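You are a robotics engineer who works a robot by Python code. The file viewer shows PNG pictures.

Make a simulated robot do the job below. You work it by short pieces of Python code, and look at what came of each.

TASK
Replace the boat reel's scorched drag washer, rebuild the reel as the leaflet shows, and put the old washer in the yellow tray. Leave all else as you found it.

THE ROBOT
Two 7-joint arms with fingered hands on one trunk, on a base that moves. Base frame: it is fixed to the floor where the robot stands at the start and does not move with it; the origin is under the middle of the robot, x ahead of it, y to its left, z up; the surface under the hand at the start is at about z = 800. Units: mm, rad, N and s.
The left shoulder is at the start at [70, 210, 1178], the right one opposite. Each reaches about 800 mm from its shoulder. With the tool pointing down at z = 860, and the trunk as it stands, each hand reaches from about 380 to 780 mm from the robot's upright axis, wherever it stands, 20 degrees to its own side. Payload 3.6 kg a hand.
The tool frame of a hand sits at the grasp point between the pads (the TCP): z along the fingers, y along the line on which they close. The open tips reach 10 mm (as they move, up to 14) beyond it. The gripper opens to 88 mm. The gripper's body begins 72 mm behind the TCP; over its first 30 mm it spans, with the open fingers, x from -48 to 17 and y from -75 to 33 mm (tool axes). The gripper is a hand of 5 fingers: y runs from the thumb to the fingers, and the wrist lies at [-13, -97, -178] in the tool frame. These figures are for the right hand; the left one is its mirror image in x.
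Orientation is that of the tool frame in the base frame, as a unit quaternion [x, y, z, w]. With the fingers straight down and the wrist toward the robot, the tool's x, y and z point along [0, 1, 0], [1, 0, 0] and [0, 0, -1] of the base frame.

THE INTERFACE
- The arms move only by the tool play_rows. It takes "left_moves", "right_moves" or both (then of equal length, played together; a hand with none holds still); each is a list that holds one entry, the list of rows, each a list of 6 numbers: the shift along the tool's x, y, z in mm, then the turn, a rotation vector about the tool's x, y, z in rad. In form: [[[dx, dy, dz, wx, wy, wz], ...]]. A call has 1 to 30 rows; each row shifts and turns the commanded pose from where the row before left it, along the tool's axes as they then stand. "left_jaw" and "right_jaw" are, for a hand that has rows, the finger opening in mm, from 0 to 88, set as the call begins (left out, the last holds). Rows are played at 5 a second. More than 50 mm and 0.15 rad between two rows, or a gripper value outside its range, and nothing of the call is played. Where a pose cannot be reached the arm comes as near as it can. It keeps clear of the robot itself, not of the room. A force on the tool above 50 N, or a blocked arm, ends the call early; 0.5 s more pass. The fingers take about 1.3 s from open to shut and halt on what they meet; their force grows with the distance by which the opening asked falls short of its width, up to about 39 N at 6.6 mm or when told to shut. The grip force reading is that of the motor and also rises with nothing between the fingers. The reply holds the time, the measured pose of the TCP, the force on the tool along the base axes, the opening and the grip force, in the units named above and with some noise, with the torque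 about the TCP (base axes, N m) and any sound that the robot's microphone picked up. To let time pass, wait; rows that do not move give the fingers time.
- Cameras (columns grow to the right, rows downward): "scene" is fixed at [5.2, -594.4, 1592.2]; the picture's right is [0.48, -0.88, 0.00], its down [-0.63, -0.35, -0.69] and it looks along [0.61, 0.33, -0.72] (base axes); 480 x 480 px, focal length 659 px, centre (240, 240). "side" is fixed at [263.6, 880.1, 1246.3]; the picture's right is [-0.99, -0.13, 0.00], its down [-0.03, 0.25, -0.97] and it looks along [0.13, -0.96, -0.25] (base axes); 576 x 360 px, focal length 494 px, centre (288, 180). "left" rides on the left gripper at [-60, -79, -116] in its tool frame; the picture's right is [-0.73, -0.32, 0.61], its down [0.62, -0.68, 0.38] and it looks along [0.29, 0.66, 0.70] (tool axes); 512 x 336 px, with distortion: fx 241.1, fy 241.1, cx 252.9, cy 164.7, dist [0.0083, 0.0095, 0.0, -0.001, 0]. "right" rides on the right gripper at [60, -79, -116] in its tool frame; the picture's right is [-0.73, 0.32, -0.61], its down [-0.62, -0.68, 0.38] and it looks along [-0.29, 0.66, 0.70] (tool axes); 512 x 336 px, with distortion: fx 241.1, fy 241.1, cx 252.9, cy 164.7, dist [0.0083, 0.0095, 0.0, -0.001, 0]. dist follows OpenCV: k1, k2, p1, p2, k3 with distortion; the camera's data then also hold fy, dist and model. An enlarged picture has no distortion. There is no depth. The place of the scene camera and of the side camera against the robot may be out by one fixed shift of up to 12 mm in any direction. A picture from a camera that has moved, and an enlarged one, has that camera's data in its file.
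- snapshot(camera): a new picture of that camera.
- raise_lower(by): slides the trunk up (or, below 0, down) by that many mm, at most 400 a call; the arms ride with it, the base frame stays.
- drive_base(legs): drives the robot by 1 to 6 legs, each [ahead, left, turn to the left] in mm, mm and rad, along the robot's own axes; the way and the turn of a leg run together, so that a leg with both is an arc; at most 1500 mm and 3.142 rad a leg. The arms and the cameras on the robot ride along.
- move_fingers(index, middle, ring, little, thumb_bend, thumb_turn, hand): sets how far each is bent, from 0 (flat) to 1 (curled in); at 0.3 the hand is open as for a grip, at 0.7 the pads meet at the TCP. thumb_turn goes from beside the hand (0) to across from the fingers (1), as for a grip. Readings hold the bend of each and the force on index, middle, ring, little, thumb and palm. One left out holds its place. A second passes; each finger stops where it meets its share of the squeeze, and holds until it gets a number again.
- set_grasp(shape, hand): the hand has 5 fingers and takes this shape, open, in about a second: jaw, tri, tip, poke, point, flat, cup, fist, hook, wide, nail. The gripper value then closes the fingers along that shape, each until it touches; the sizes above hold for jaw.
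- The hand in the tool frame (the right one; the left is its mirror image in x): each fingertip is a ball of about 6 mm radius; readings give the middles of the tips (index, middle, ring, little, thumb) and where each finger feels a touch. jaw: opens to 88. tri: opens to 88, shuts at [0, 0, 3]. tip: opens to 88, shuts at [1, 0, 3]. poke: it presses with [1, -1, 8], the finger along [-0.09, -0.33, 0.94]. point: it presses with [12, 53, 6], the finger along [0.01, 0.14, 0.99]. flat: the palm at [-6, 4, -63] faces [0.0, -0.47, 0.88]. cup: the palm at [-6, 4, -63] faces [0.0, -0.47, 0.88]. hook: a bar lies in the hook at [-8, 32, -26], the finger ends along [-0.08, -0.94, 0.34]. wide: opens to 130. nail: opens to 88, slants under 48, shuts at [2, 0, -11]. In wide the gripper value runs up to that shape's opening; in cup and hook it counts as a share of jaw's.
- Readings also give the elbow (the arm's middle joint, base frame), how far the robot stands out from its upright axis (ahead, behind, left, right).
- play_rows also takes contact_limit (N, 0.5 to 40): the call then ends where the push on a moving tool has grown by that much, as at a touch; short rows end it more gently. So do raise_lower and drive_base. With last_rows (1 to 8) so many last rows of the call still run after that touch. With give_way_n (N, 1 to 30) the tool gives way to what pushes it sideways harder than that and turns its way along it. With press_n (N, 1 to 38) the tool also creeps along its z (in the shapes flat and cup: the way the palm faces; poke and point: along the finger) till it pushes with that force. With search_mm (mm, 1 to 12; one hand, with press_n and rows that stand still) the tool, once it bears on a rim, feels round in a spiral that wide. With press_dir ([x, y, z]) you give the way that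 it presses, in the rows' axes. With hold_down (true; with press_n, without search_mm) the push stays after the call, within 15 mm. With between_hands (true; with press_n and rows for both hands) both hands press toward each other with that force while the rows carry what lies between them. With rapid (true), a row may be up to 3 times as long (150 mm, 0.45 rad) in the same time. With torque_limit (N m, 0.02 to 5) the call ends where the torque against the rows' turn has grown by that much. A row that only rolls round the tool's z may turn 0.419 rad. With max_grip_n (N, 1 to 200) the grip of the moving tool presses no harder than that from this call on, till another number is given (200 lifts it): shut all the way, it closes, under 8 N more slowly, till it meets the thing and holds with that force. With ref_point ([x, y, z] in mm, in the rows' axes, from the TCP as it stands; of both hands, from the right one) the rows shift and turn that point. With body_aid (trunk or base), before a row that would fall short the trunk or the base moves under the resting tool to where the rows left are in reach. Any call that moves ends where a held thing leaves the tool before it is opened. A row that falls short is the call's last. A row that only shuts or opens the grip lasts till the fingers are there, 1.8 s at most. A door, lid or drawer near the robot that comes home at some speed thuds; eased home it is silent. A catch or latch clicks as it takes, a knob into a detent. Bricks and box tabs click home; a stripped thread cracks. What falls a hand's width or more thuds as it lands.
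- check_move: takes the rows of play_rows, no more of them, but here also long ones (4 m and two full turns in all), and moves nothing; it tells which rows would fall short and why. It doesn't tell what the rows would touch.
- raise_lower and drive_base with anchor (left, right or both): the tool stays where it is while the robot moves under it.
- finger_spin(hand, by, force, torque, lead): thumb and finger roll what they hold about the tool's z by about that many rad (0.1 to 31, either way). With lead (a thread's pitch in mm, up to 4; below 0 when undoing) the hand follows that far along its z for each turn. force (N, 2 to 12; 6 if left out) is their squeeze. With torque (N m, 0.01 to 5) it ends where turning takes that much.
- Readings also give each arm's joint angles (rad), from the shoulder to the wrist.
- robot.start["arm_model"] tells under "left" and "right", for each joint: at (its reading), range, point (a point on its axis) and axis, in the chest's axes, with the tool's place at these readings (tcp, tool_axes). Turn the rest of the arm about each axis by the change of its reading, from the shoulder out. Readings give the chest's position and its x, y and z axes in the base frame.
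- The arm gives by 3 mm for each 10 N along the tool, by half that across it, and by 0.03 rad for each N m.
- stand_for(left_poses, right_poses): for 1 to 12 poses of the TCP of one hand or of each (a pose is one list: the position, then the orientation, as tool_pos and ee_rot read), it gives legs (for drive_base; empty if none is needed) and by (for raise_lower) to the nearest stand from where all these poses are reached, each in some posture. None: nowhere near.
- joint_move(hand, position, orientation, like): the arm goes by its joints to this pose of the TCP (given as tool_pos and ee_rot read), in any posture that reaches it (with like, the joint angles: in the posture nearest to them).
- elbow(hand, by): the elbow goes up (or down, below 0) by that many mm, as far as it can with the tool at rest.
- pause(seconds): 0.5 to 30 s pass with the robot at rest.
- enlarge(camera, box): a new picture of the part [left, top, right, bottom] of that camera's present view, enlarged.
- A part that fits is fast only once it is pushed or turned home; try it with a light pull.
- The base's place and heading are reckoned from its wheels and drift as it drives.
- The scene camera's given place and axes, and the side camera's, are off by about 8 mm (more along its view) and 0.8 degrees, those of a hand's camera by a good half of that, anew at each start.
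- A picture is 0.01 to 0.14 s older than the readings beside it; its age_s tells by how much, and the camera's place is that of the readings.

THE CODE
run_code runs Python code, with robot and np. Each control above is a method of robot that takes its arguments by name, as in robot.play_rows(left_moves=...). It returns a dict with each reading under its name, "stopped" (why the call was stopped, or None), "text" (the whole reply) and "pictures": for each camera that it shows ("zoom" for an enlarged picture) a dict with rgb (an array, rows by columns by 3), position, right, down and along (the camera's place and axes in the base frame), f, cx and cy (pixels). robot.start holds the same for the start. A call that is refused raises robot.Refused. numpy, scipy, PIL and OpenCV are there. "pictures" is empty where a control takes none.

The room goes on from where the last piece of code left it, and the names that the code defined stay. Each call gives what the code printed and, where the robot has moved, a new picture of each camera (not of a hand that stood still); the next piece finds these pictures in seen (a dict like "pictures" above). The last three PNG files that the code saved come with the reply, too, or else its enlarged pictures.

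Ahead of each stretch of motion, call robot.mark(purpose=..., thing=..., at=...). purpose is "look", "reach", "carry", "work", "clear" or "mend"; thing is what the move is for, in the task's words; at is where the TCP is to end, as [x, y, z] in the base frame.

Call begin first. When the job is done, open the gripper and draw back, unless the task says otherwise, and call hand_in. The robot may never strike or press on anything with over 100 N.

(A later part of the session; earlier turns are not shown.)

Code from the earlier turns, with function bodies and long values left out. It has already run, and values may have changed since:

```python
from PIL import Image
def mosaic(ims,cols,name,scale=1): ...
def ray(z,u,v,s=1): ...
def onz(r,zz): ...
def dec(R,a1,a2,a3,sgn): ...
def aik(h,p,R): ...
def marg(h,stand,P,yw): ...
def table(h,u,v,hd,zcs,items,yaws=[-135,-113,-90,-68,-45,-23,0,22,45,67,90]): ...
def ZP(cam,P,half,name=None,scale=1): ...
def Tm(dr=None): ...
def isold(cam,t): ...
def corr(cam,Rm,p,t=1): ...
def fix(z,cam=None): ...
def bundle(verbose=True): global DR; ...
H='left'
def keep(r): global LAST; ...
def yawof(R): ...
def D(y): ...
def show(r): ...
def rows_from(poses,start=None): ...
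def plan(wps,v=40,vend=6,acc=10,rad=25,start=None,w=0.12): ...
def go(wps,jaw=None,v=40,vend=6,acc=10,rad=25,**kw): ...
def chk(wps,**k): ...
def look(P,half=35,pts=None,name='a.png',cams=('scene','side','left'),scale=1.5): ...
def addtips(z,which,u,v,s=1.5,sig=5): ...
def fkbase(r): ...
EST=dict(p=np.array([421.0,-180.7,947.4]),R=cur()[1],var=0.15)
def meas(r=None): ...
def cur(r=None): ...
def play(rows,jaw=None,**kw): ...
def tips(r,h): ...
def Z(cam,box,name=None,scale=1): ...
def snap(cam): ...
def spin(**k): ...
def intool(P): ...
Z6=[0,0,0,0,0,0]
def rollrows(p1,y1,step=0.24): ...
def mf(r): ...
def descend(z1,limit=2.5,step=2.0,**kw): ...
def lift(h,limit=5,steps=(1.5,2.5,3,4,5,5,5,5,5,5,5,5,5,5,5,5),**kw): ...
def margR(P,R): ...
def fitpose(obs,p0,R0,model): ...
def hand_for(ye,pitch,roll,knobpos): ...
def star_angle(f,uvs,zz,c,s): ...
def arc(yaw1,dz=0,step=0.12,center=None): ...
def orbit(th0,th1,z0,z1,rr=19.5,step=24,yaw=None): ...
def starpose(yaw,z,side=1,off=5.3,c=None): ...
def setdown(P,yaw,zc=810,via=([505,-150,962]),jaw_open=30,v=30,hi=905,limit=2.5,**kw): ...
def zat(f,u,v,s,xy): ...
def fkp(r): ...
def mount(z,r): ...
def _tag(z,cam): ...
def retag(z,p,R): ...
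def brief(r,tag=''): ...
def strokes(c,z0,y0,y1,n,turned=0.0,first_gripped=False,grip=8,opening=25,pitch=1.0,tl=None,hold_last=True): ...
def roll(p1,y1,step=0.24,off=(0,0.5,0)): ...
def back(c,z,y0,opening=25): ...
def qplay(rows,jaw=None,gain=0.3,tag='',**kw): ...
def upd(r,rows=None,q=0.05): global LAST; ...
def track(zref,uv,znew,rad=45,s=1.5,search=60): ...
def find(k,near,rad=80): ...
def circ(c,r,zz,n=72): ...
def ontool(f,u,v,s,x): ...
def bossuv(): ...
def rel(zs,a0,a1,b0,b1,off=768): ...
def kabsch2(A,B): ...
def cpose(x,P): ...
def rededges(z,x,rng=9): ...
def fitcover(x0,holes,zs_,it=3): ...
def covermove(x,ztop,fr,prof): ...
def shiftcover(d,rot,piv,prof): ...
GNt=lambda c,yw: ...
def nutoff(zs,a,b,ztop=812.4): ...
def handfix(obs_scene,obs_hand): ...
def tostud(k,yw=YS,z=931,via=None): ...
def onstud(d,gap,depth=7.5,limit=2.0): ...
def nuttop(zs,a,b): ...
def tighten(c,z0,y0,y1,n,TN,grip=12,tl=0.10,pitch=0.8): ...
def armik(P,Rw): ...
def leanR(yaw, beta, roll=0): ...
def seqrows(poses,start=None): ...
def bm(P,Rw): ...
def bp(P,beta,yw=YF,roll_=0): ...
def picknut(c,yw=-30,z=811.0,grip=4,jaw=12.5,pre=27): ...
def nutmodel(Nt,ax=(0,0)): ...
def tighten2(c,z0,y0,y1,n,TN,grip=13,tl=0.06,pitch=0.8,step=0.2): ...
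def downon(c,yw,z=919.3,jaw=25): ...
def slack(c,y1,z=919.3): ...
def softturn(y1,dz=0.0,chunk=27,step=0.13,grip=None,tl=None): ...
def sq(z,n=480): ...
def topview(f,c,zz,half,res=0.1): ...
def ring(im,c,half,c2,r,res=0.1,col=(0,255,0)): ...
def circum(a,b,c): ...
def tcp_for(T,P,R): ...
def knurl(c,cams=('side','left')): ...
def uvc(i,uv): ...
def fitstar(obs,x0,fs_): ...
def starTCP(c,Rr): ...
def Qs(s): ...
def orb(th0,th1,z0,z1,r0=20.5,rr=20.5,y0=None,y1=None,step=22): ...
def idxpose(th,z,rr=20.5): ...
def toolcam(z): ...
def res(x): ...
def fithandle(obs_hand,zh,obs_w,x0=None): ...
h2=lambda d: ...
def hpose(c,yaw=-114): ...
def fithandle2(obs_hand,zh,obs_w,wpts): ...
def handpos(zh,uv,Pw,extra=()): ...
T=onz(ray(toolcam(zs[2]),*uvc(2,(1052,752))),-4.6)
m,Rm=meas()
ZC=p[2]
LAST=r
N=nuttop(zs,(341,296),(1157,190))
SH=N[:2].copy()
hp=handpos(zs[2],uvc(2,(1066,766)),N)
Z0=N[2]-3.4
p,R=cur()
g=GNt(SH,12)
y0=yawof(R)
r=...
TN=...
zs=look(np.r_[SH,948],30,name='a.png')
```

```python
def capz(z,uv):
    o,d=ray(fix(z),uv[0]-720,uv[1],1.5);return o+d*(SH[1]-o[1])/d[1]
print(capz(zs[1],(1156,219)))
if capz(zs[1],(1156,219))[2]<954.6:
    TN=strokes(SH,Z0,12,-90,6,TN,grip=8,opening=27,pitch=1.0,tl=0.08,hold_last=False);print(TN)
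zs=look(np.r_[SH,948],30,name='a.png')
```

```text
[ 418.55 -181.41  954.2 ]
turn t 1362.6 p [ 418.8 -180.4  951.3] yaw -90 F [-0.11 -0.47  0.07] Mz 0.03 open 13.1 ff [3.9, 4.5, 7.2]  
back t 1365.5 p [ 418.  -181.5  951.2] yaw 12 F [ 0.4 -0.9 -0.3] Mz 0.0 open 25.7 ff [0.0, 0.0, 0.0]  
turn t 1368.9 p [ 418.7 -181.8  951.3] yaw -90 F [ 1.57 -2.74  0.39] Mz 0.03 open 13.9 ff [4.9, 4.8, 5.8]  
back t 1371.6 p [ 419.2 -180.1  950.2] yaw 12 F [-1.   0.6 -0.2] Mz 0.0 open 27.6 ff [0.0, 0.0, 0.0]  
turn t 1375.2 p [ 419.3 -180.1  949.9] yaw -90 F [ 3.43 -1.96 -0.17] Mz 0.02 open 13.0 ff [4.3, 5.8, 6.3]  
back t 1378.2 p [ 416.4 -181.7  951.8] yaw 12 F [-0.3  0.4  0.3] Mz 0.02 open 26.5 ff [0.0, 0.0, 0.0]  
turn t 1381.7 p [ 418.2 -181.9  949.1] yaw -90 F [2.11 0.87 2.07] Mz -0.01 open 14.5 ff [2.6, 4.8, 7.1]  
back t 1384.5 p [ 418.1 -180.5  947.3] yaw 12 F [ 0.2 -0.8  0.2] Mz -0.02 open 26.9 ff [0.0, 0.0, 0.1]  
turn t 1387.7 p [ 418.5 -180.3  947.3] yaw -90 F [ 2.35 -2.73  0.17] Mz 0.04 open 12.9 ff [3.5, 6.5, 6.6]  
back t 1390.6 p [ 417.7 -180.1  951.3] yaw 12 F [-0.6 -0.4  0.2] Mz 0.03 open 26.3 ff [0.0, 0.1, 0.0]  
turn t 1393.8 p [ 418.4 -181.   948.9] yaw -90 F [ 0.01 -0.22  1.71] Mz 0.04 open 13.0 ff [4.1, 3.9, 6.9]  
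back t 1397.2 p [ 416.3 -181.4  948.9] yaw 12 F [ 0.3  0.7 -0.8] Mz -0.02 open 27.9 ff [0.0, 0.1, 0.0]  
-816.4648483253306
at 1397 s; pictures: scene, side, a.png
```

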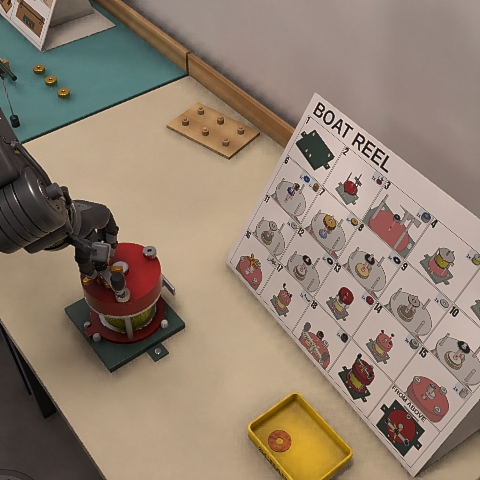

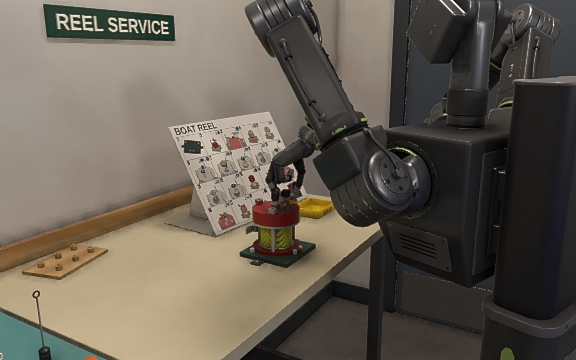

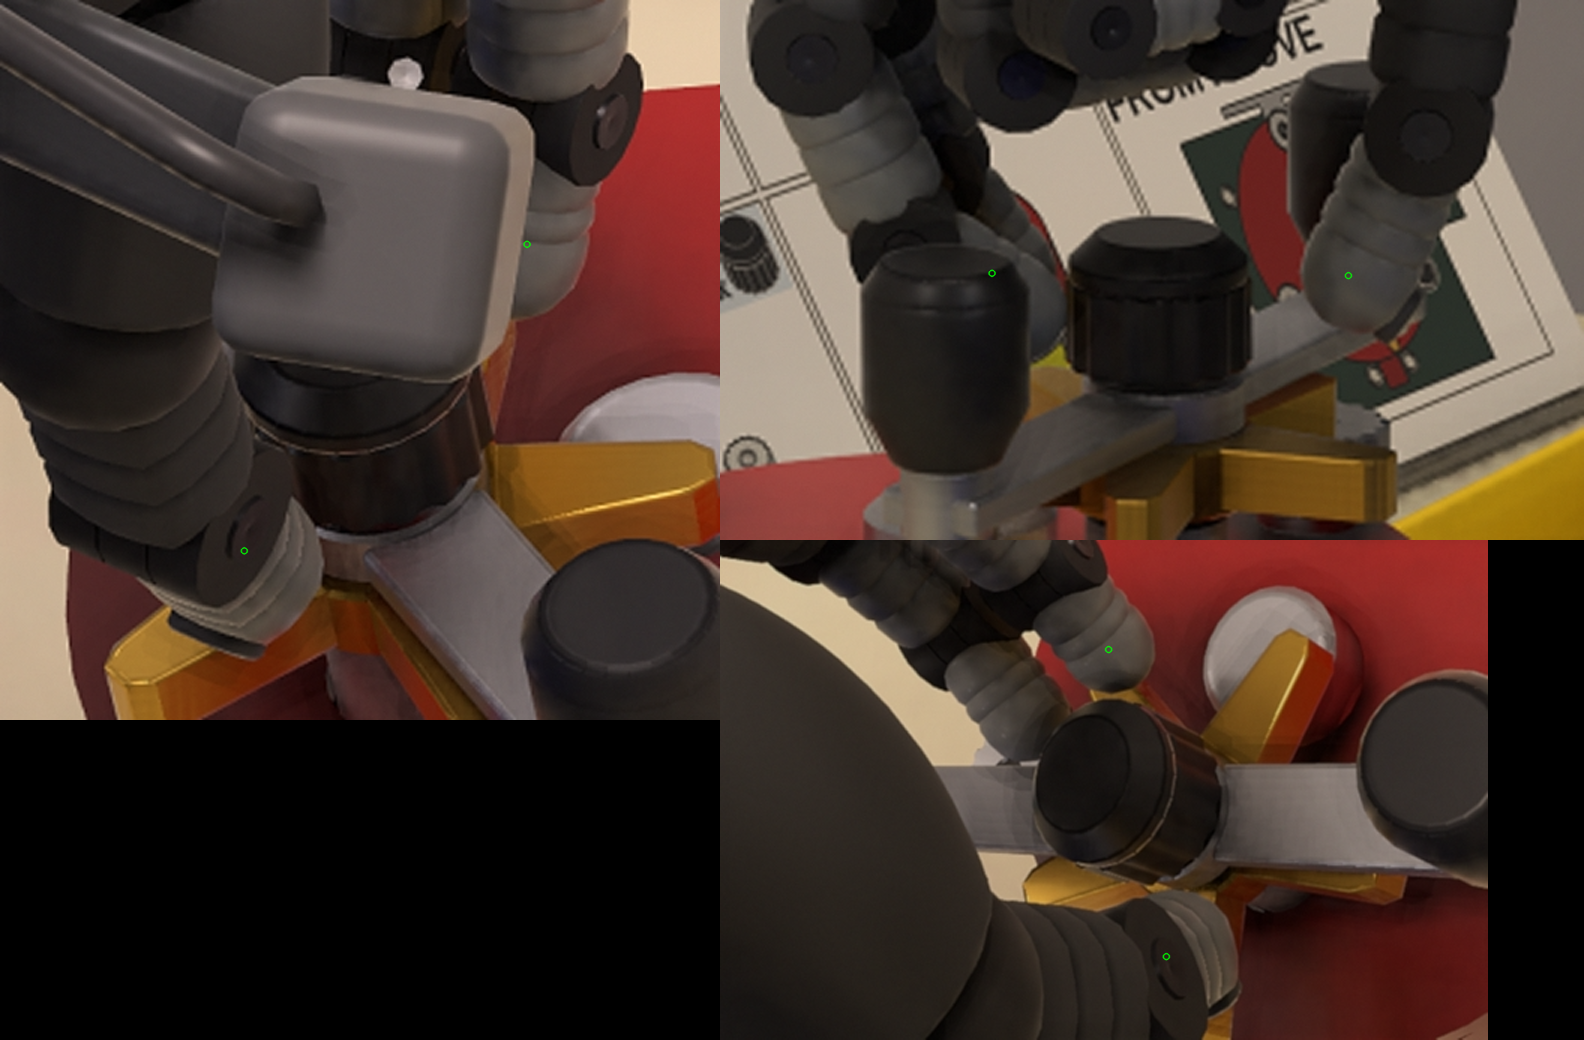

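```python
N=capz(zs[1],(1158,232));print(N);SH=N[:2].copy()
ft=np.array(LAST['left_fingertips'])
hp=handpos(zs[2],uvc(2,(1083,772)),N,[(zs[1],ft[4],uvc(1,(1357,277)))]);print(EST['p'])
EST['p']=0.3*EST['p']+0.7*hp
p,R=cur();r=qplay(rows_from([(np.r_[GNt(SH,12),Z0+TN/360],R)]),tag='centre',gain=0)
TN=strokes(SH,Z0,12,-90,4,TN,grip=8,opening=27,pitch=1.0,tl=0.07,hold_last=False);print(TN)
zs=look(np.r_[SH,948],30,name='a.png')
```

```text
[ 418.33 -181.41  952.72]
hand [ 416.58 -180.85  949.14] shift [0.28 0.55 0.24] res [-0.1 -0.1 -0.1 -0.1]
[ 417.5  -181.48  949.08]
centre t 1397.7 p [ 417.9 -182.1  949.2] yaw 12 F [ 0.  -0.3 -0.3] Mz -0.01 open 27.9 ff [0.0, 0.0, 0.1]  
turn t 1400.7 p [ 419.1 -182.8  950.2] yaw -90 F [-2.03  1.31 -0.02] Mz 0.0 open 14.3 ff [3.1, 3.3, 6.7]  
back t 1403.6 p [ 417.9 -181.6  949.2] yaw 12 F [ 0.  -0.1  0.3] Mz -0.04 open 27.4 ff [0.1, 0.1, 0.0]  
turn t 1407.0 p [ 419.5 -181.6  948.2] yaw -90 F [-1.51  0.74  0.23] Mz 0.05 open 11.4 ff [3.5, 3.2, 7.0]  
back t 1410.1 p [ 418.8 -181.6  948.9] yaw 12 F [ 0.  -0.3  0.6] Mz 0.01 open 24.4 ff [0.0, 0.1, 0.1]  
turn t 1413.4 p [ 419.  -179.9  948.8] yaw -90 F [-1.58 -0.27  0.16] Mz 0.01 open 10.8 ff [5.7, 3.5, 8.4]  
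back t 1416.3 p [ 417.  -180.4  949.9] yaw 12 F [-0.6 -0.4 -0.4] Mz -0.03 open 27.1 ff [0.0, 0.0, 0.1]  
turn t 1419.5 p [ 419.2 -180.4  948.2] yaw -90 F [-0.81  2.18  0.46] Mz 0.04 open 14.3 ff [3.5, 3.6, 8.3]  
back t 1422.3 p [ 417.2 -181.6  947.9] yaw 12 F [0.1 0.  0.2] Mz -0.01 open 26.4 ff [0.1, 0.0, 0.0]  
-1224.6043666363703
at 1422 s; pictures: scene, side, a.png
```

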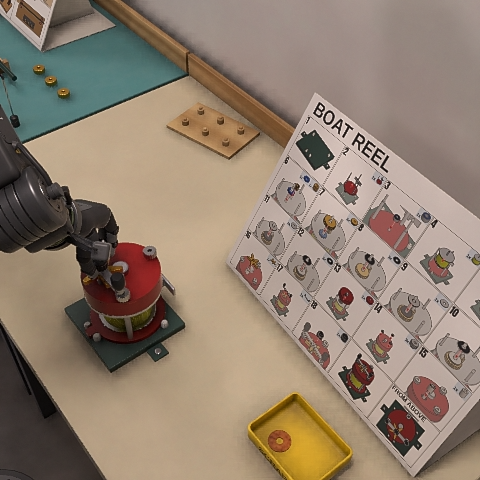

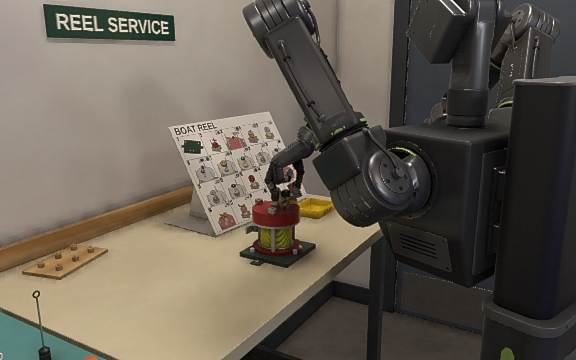

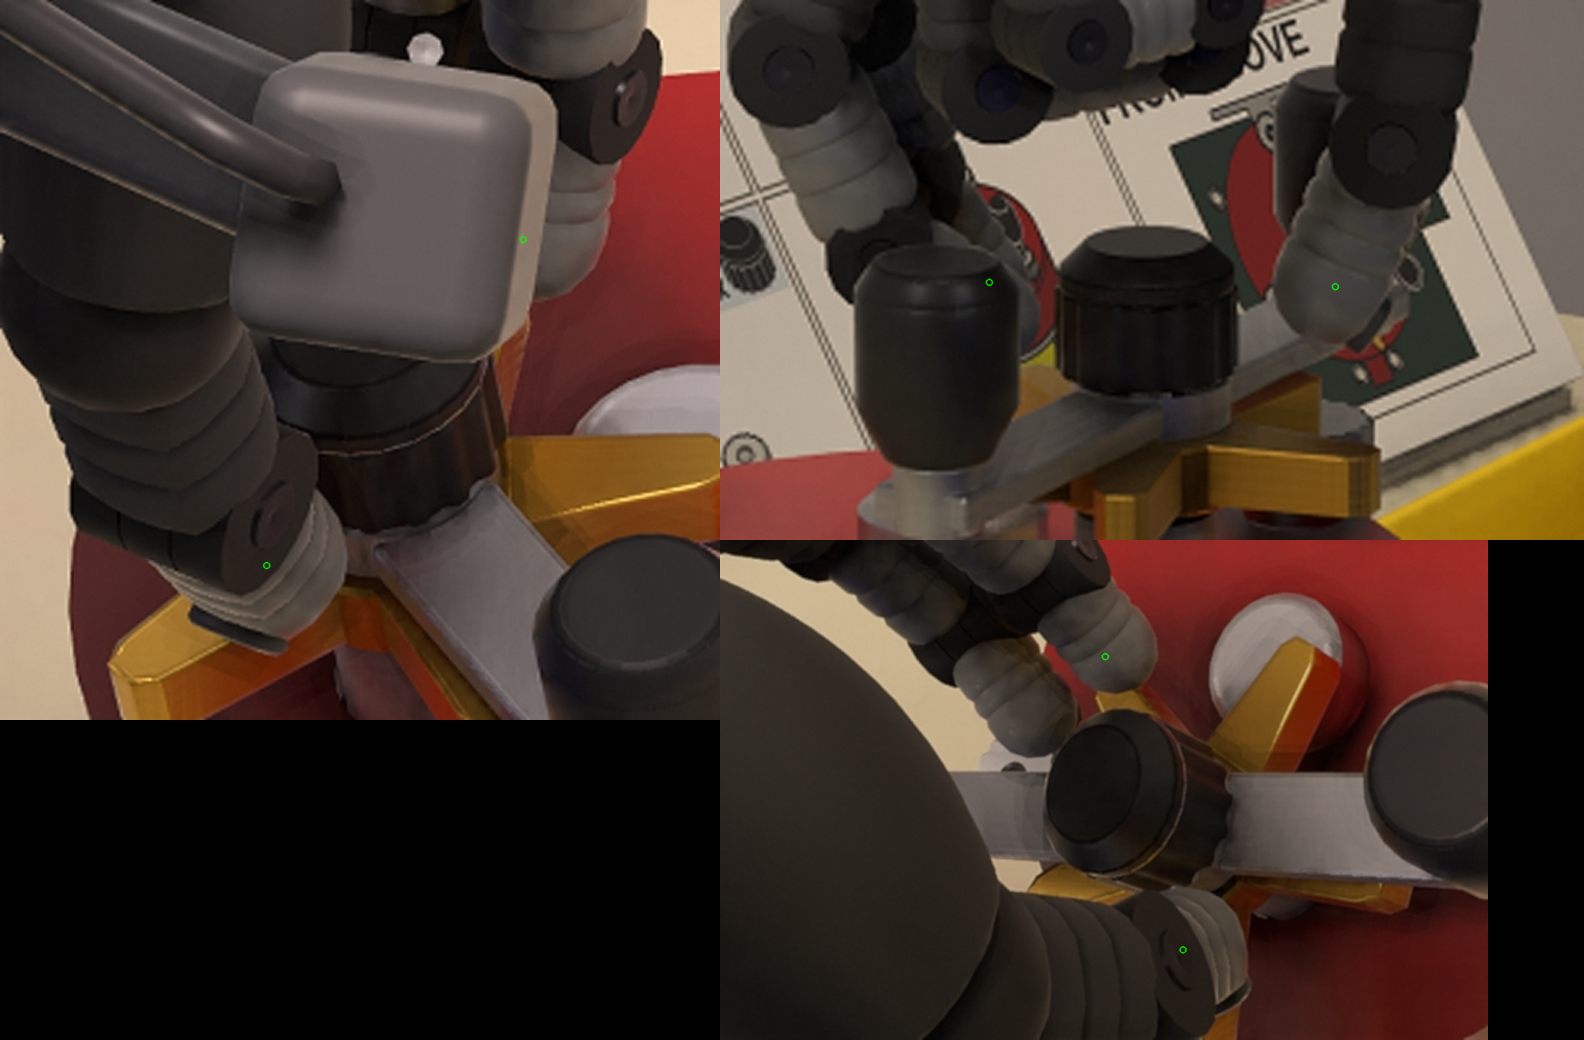

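```python
N=capz(zs[1],(1145,242));print(N);SH=N[:2].copy()
ft=np.array(LAST['left_fingertips'])
hp=handpos(zs[2],uvc(2,(1094,783)),N,[(zs[1],ft[4],uvc(1,(1331,291)))]);print(EST['p'])
EST['p']=0.4*EST['p']+0.6*hp
for k in range(3):
    TN,st=tighten2(SH,Z0,12,-90,1,TN,grip=13,tl=0.07,pitch=1.0,step=0.17)
    print(TN,st)
    if st or LAST['left_moment'][2]>0.075: break
    if k<2: back(SH,Z0+TN/360,12,opening=27)
print(LAST['left_fingertips'])
zs=look(np.r_[SH,948],34,name='a.png')
```

```text
[ 418.69 -181.41  951.63]
hand [ 418.6  -180.53  948.16] shift [1.4  1.07 0.26] res [-0.3 -0.4 -0.6 -0.5]
[ 417.65 -181.54  947.99]
grip t 1424.0 p [ 417.5 -183.1  948. ] yaw 12 F [-0.7 -0.4  0.5] Mz 0.02 open 14.3 ff [4.7, 4.8, 8.4]  
turn t 1427.4 p [ 418.8 -180.7  948.2] yaw -90 F [-1.58  0.41  0.22] Mz 0.02 open 13.4 ff [5.9, 6.5, 11.8]  
-1326.6925705777596 False
back t 1430.3 p [ 417.3 -183.8  948.9] yaw 12 F [-0.3  0.2  0.3] Mz 0.01 open 26.8 ff [0.0, 0.0, 0.1]  
grip t 1432.6 p [ 417.6 -182.   947.9] yaw 12 F [ 0.4 -1.3  0.5] Mz -0.01 open 13.6 ff [5.0, 7.0, 11.5]  
turn t 1435.6 p [ 417.3 -179.9  948.6] yaw -90 F [-2.73  0.56  0.02] Mz 0.05 open 14.7 ff [5.0, 6.5, 12.1]  
-1428.6636319470326 False
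back t 1439.2 p [ 417.8 -182.4  945.7] yaw 12 F [0.3 0.1 0.4] Mz 0.01 open 27.1 ff [0.0, 0.1, 0.0]  
grip t 1440.8 p [ 420.1 -181.3  947.1] yaw 12 F [-1.1  1.1 -0.5] Mz 0.03 open 12.4 ff [3.0, 5.6, 8.6]  
turn t 1443.5 p [ 420.9 -180.4  949. ] yaw -68 F [3.2 1.2 0.2] Mz 0.09 open 10.4 ff [8.4, 5.9, 11.4] stopped in row 10 (left hand): the torque grew by the amount asked; the commanded pose is now the measured one 
-1508.6293789850677 True
[[-6.6, 13.1, 3.1], [8.2, 8.1, 2.6], [21.7, -3.7, -55.2], [30.9, -5.2, -58.5], [1.1, -13.2, 2.5]]
at 1444 s; pictures: scene, left, side, a.png
```

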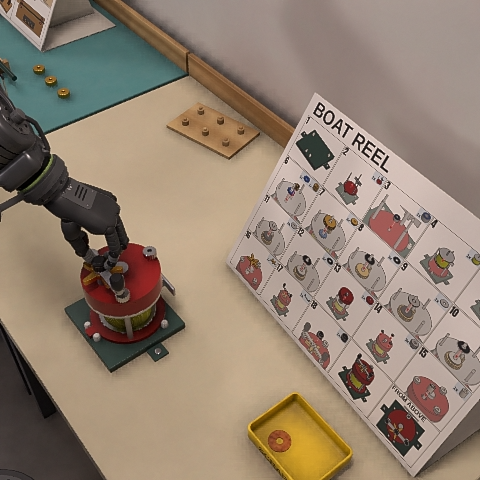

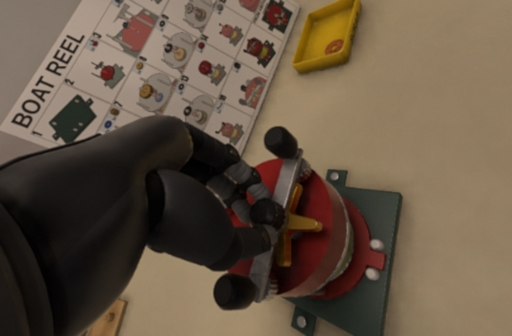

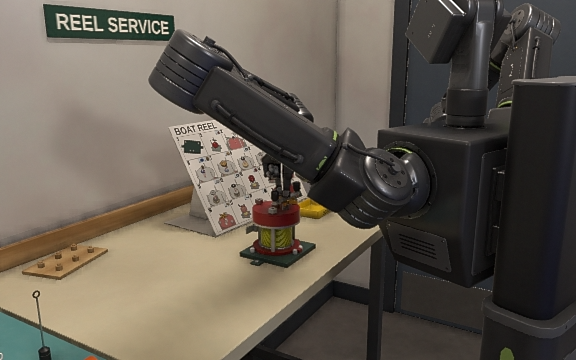

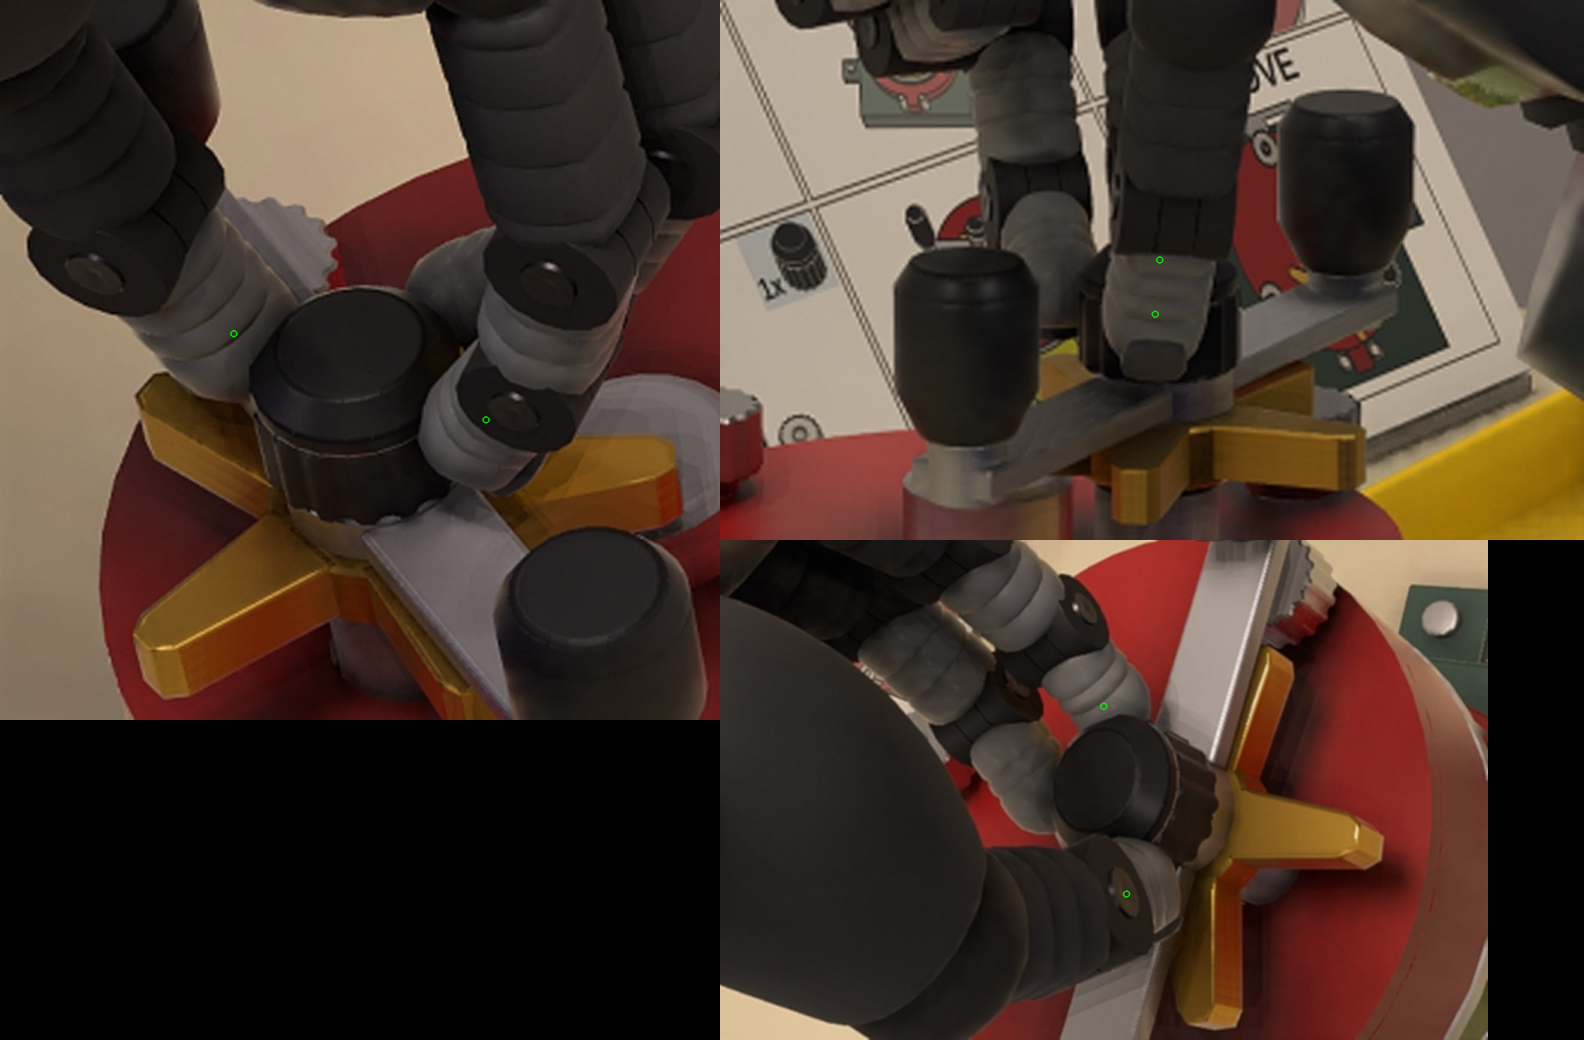

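```python
def flutes(): return [ZP(cm,np.r_[SH,943.],13) for cm in ('scene','left')]
k0=flutes()
r=softturn(yawof(cur()[1])-10,step=0.08)
print(r['left_moment'],r['left_fingertips'])
k1=flutes()
mosaic([sq(z,560) for z in k0+k1],2,'a.png')
```

```text
turn t 1444.8 p [ 421.2 -180.7  947.8] yaw -78 F [ 4.25 -0.09 -0.03] Mz 0.07 open 10.3 ff [10.3, 1.2, 9.9]  
[-0.04, -0.03, 0.07] [[-8.8, 14.4, 3.6], [7.7, 6.0, 1.6], [21.7, -3.7, -55.2], [30.9, -5.2, -58.5], [2.3, -10.8, 1.2]]
at 1445 s; pictures: scene, left, side, a.png
```

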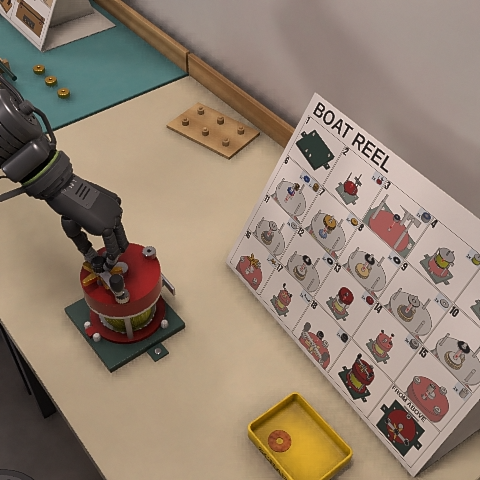

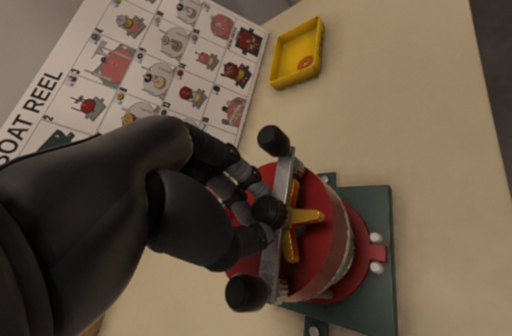

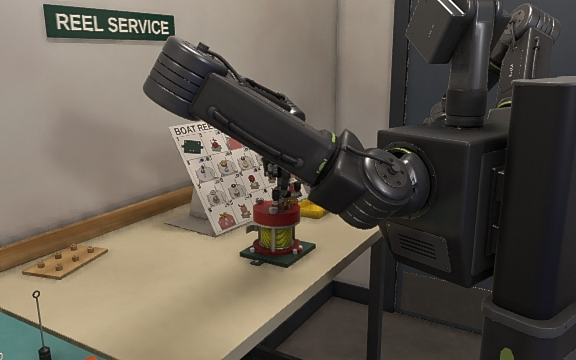

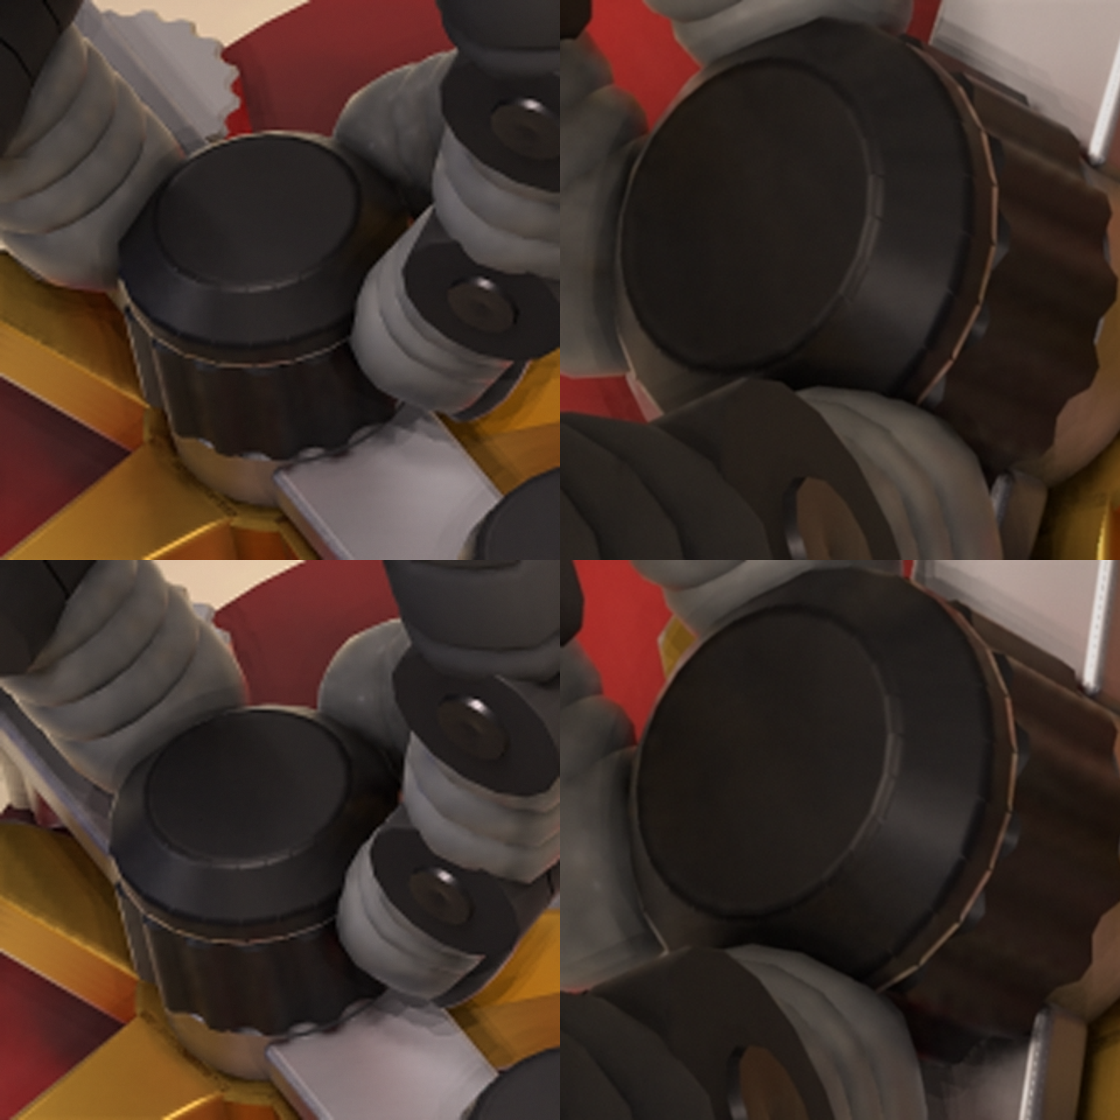

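```python
p,R=cur()
r=qplay([Z6,Z6]+roll([*SH,947.3],-30,step=0.3),jaw=27,tag='back')
zs=look(np.r_[SH,948],30,name='a.png')
```

```text
back t 1447.8 p [ 418.6 -183.   945.9] yaw -30 F [ 0.   0.6 -0.5] Mz 0.0 open 27.6 ff [0.0, 0.0, 0.1]
at 1448 s; pictures: scene, left, side, a.png
```

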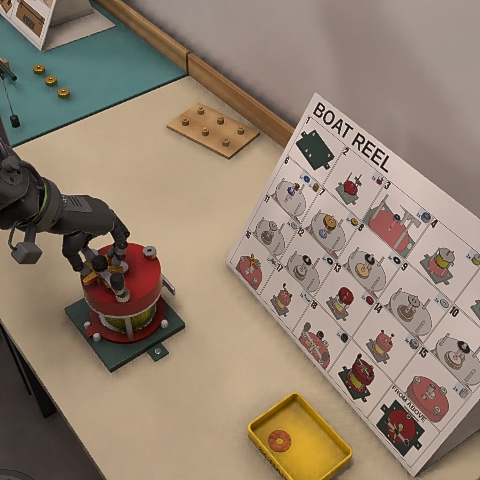

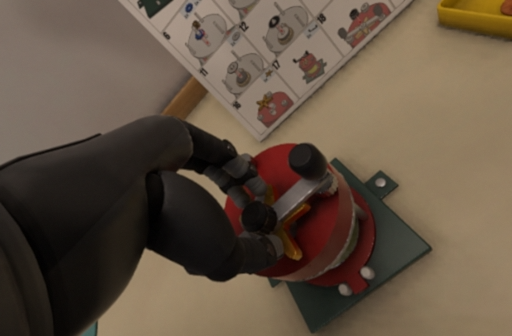

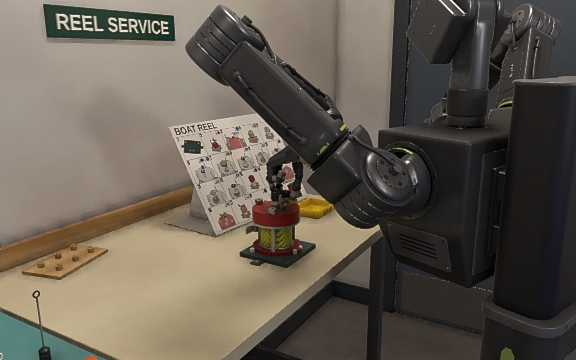

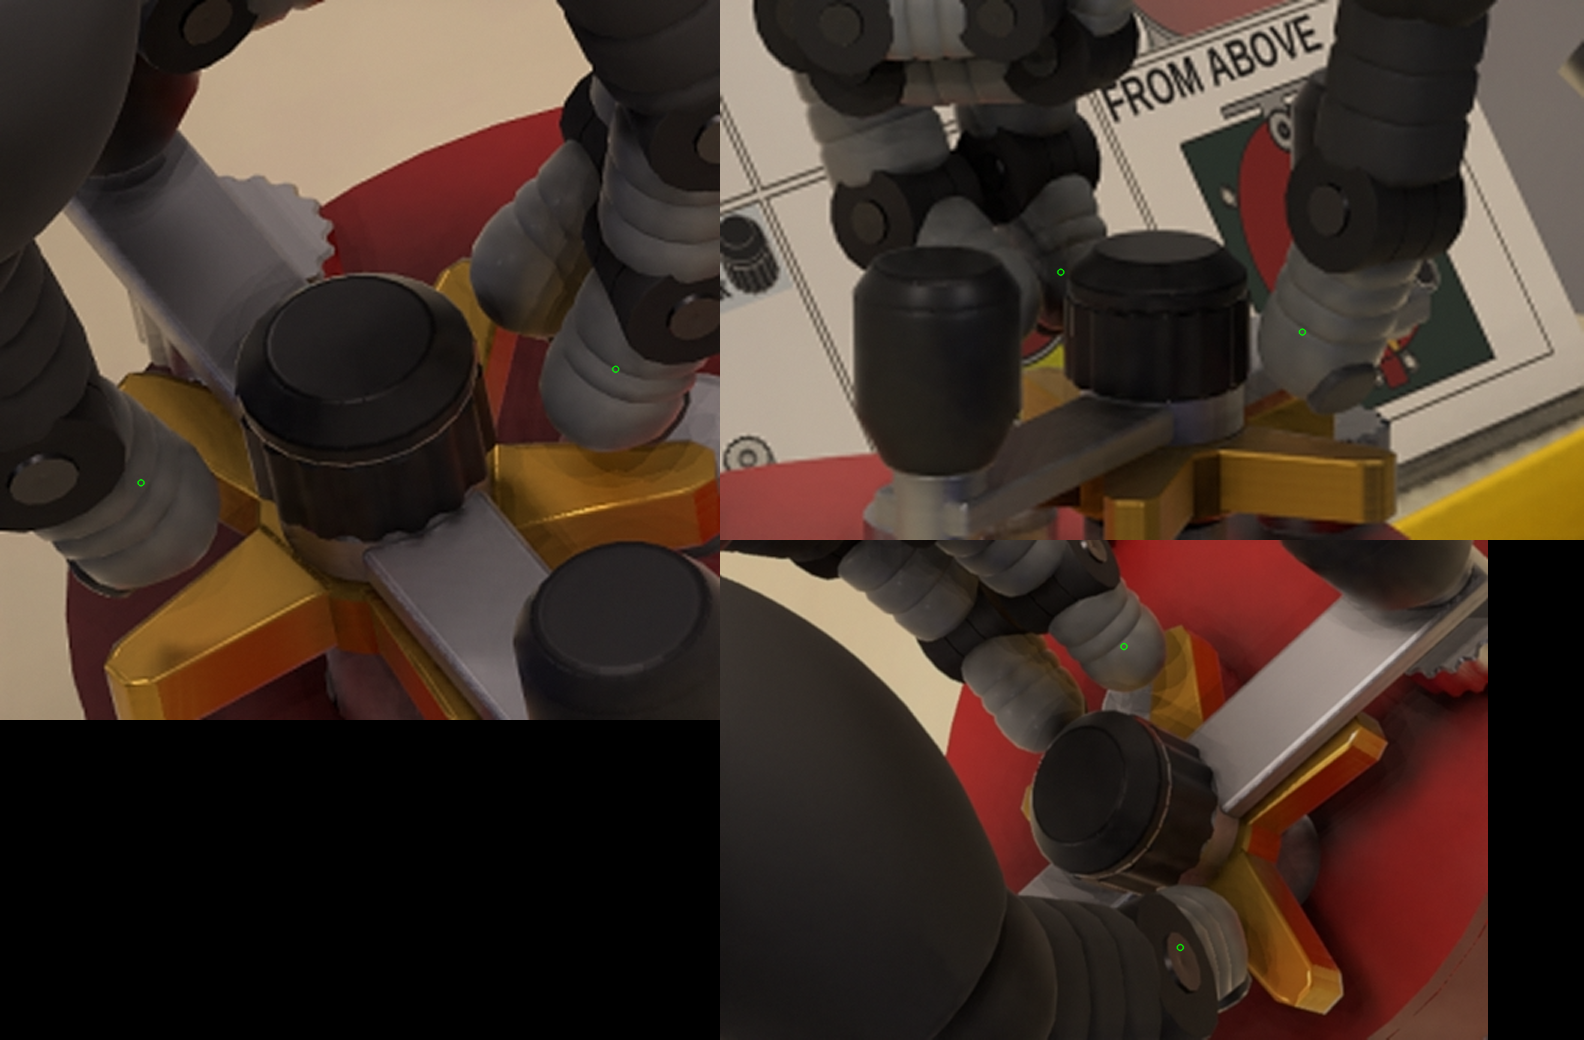

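```python
N=nuttop(zs,(349,338),(1153,246));SH=N[:2].copy()
ft=np.array(LAST['left_fingertips'])
hp=handpos(zs[2],uvc(2,(1080,783)),N,[(zs[1],ft[4],uvc(1,(1322,336))),(zs[0],ft[4],uvc(0,(140,505))),(zs[0],ft[0],uvc(0,(617,378)))])
EST['p']=hp.copy();R=EST['R'];print('cap in tool',R.inv().apply(N-hp))
k0=flutes()
g=np.r_[SH,947.4]-R.apply([1.0,0.6,0])
r=qplay(rows_from([(g,R)])+[Z6]*3,jaw=0,max_grip_n=15,tag='grip',gain=0)
for k in range(4):
    r=softturn(yawof(cur()[1])-7,step=0.07)
    if r['left_moment'][2]>=0.125 or np.linalg.norm(mf(r)[:2])>3.5: break
print(r['left_fingertips'])
k1=flutes()
mosaic([sq(z,560) for z in k0+k1],2,'a.png')
```

```text
[ 418.69 -181.09  951.09] [0.2, 0.2]
hand [ 417.22 -182.22  946.57] shift [-1.38  0.78  0.67] res [-0.6  0.1 -1.  -0.3 -0.2 -0.7 -0.4  0.3]
cap in tool [ 1.71  0.73 -4.51]
grip t 1449.2 p [ 417.4 -181.8  947.1] yaw -30 F [ 0.41 -1.1   0.07] Mz 0.05 open 14.2 ff [7.2, 8.1, 12.7]  
turn t 1450.4 p [ 417.6 -181.4  947.3] yaw -37 F [ 1.5  -1.58  0.1 ] Mz 0.03 open 13.2 ff [7.7, 7.9, 11.9]  
turn t 1452.4 p [ 419.  -181.6  946.9] yaw -44 F [0.12 0.92 0.22] Mz 0.03 open 12.4 ff [6.4, 8.5, 13.3]  
turn t 1453.4 p [ 418.1 -181.1  947.3] yaw -50 F [ 1.91  1.89 -2.24] Mz 0.15 open 12.3 ff [6.7, 8.9, 13.0]  
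[[-7.4, 11.3, 3.2], [7.2, 11.6, 3.0], [20.1, -3.4, -55.7], [31.0, -5.0, -59.1], [-0.9, -12.9, 1.9]]
at 1453 s; pictures: scene, left, side, a.png
```

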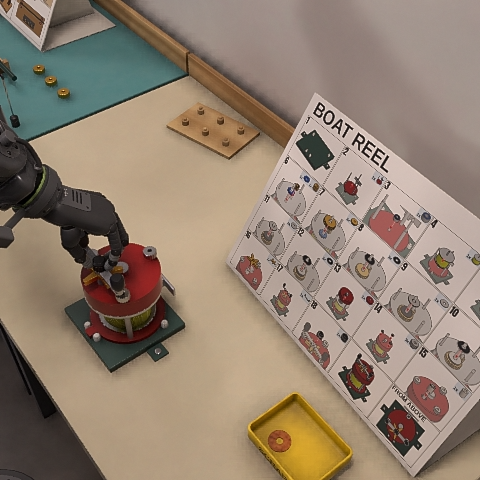

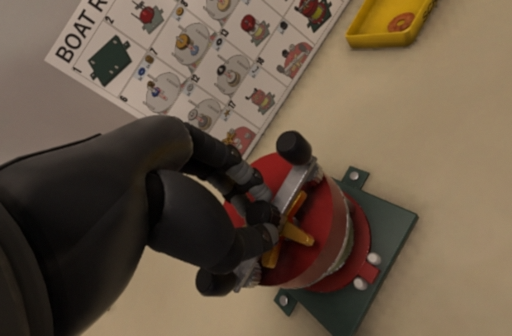

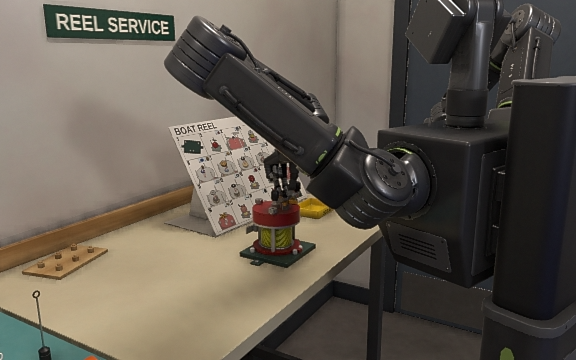

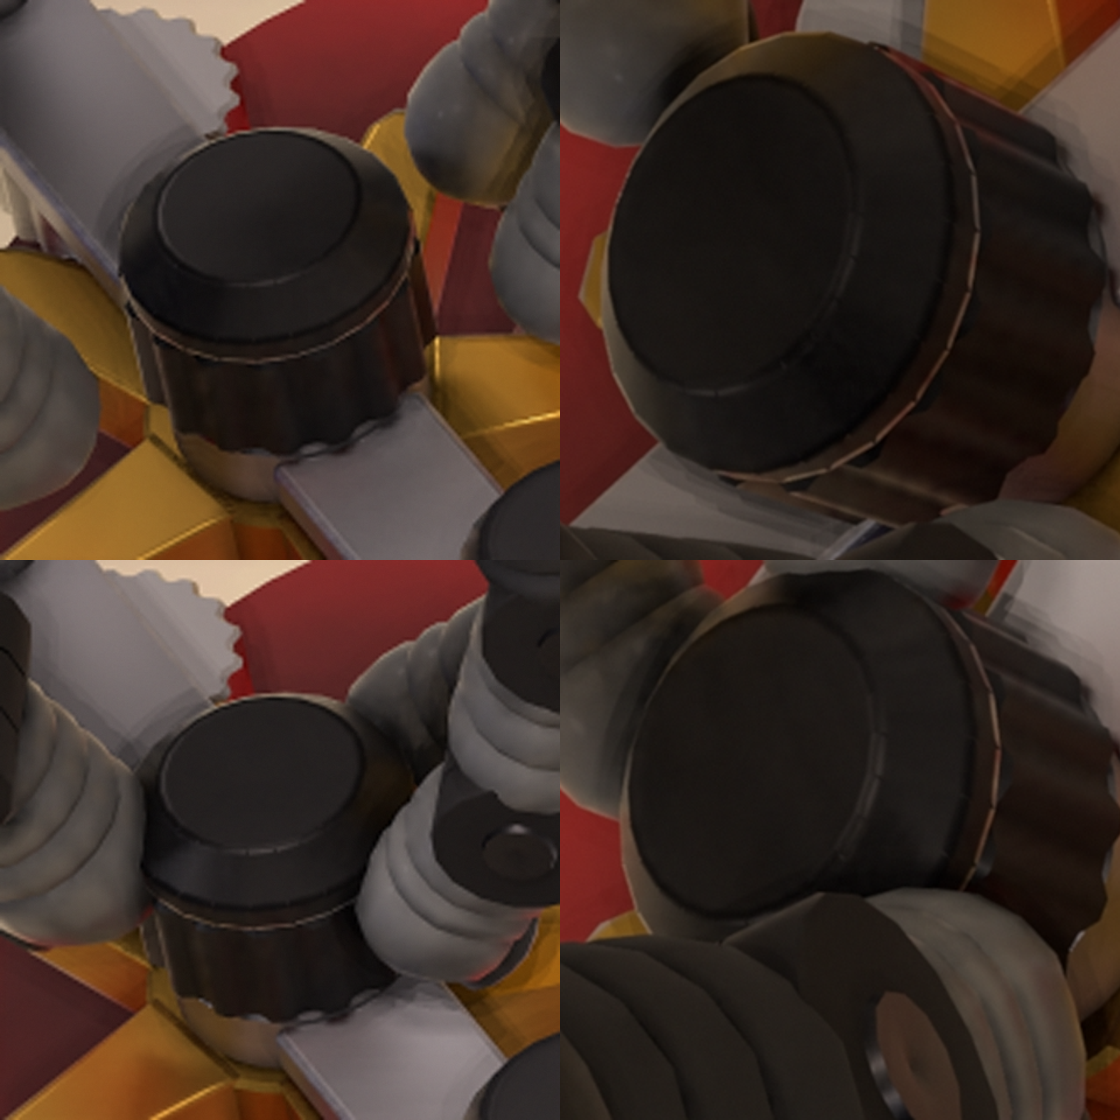

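```python
PE=np.array([430,-20,1010.])
robot.mark(purpose='clear',thing='cap nut',at=[float(x) for x in PE])
r=qplay([Z6,Z6,[0,0,-1,0,0,-0.04],[0,0,-5,0,0,-0.04],[0,0,-12,0,0,0],[0,0,-16,0,0,0]],jaw=29,tag='open')
p,R=cur()
wps=[(np.r_[p[:2],1012],R),(PE,D(-35))]
chk(wps,rad=25)
r=go(wps,jaw=88,rad=25,max_grip_n=200)
zs=[ZP('scene',np.array([440,-190,890.]),110),ZP('side',np.array([440,-190,885.]),95)]
Image.fromarray(zs[0]['rgb']).resize((960,960),Image.LANCZOS).save('a.png');Image.fromarray(zs[1]['rgb']).resize((1152,720),Image.LANCZOS).save('b.png')
```

```text
open t 1456.1 p [ 416.3 -183.3  981.7] yaw -46 F [ 0.  -0.2 -0.5] Mz 0.0 open 29.7 ff [0.0, 0.0, 0.1]  
9 left hand would fall short: row 6, 7, 8, 9 (row 6: joint 4 at its end (1 is at the shoulder); short by 23.0 mm and 0.035 rad; the last pose is in reach with the trunk moved by -50.0 mm; with body_aid the robot looks for a place from which the rows are in reach)
left fingertips at the last pose, as now bent (base frame): [[443.0, -37.0, 1006.0], [450.0, -25.0, 1007.0], [438.0, 1.0, 1057.0], [442.0, 10.0, 1062.0], [413.0, -7.0, 1008.0]]
   (off the plan by [ -6.1 -65.3   0.1] )
t 1457.8 stop: None | p [ 423.9  -85.3 1010.1] yaw -39.4 tilt [-0.1  -0.05] F [0.0, 0.3, -0.6] M [-0.03, 0.01, 0.0] open 85.7 grip 0.1 ff [0.0, 0.1, 0.0, 0.1, 0.0, 0.0]
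   tips [[-7.1, 46.6, 3.4], [6.6, 50.0, 3.6], [21.2, -5.2, -47.6], [30.6, -7.4, -51.8], [-0.2, -51.2, 0.9]] q [2.716, 0.927, -2.108, 2.515, 1.642, -1.304, 1.553] chest z 1049.1
   * left hand out of reach, approached as far as the arm can: row 6 (row 6: joint 4 at its end (1 is at the shoulder); short by 26.0 mm and 0.035 rad)
   * left joints allow a turn about the tool's z of: [2.443, -1.571]
   est [ 423.9  -85.3 1010.1]
at 1458 s; pictures: scene, left, side, a.png, b.png
```

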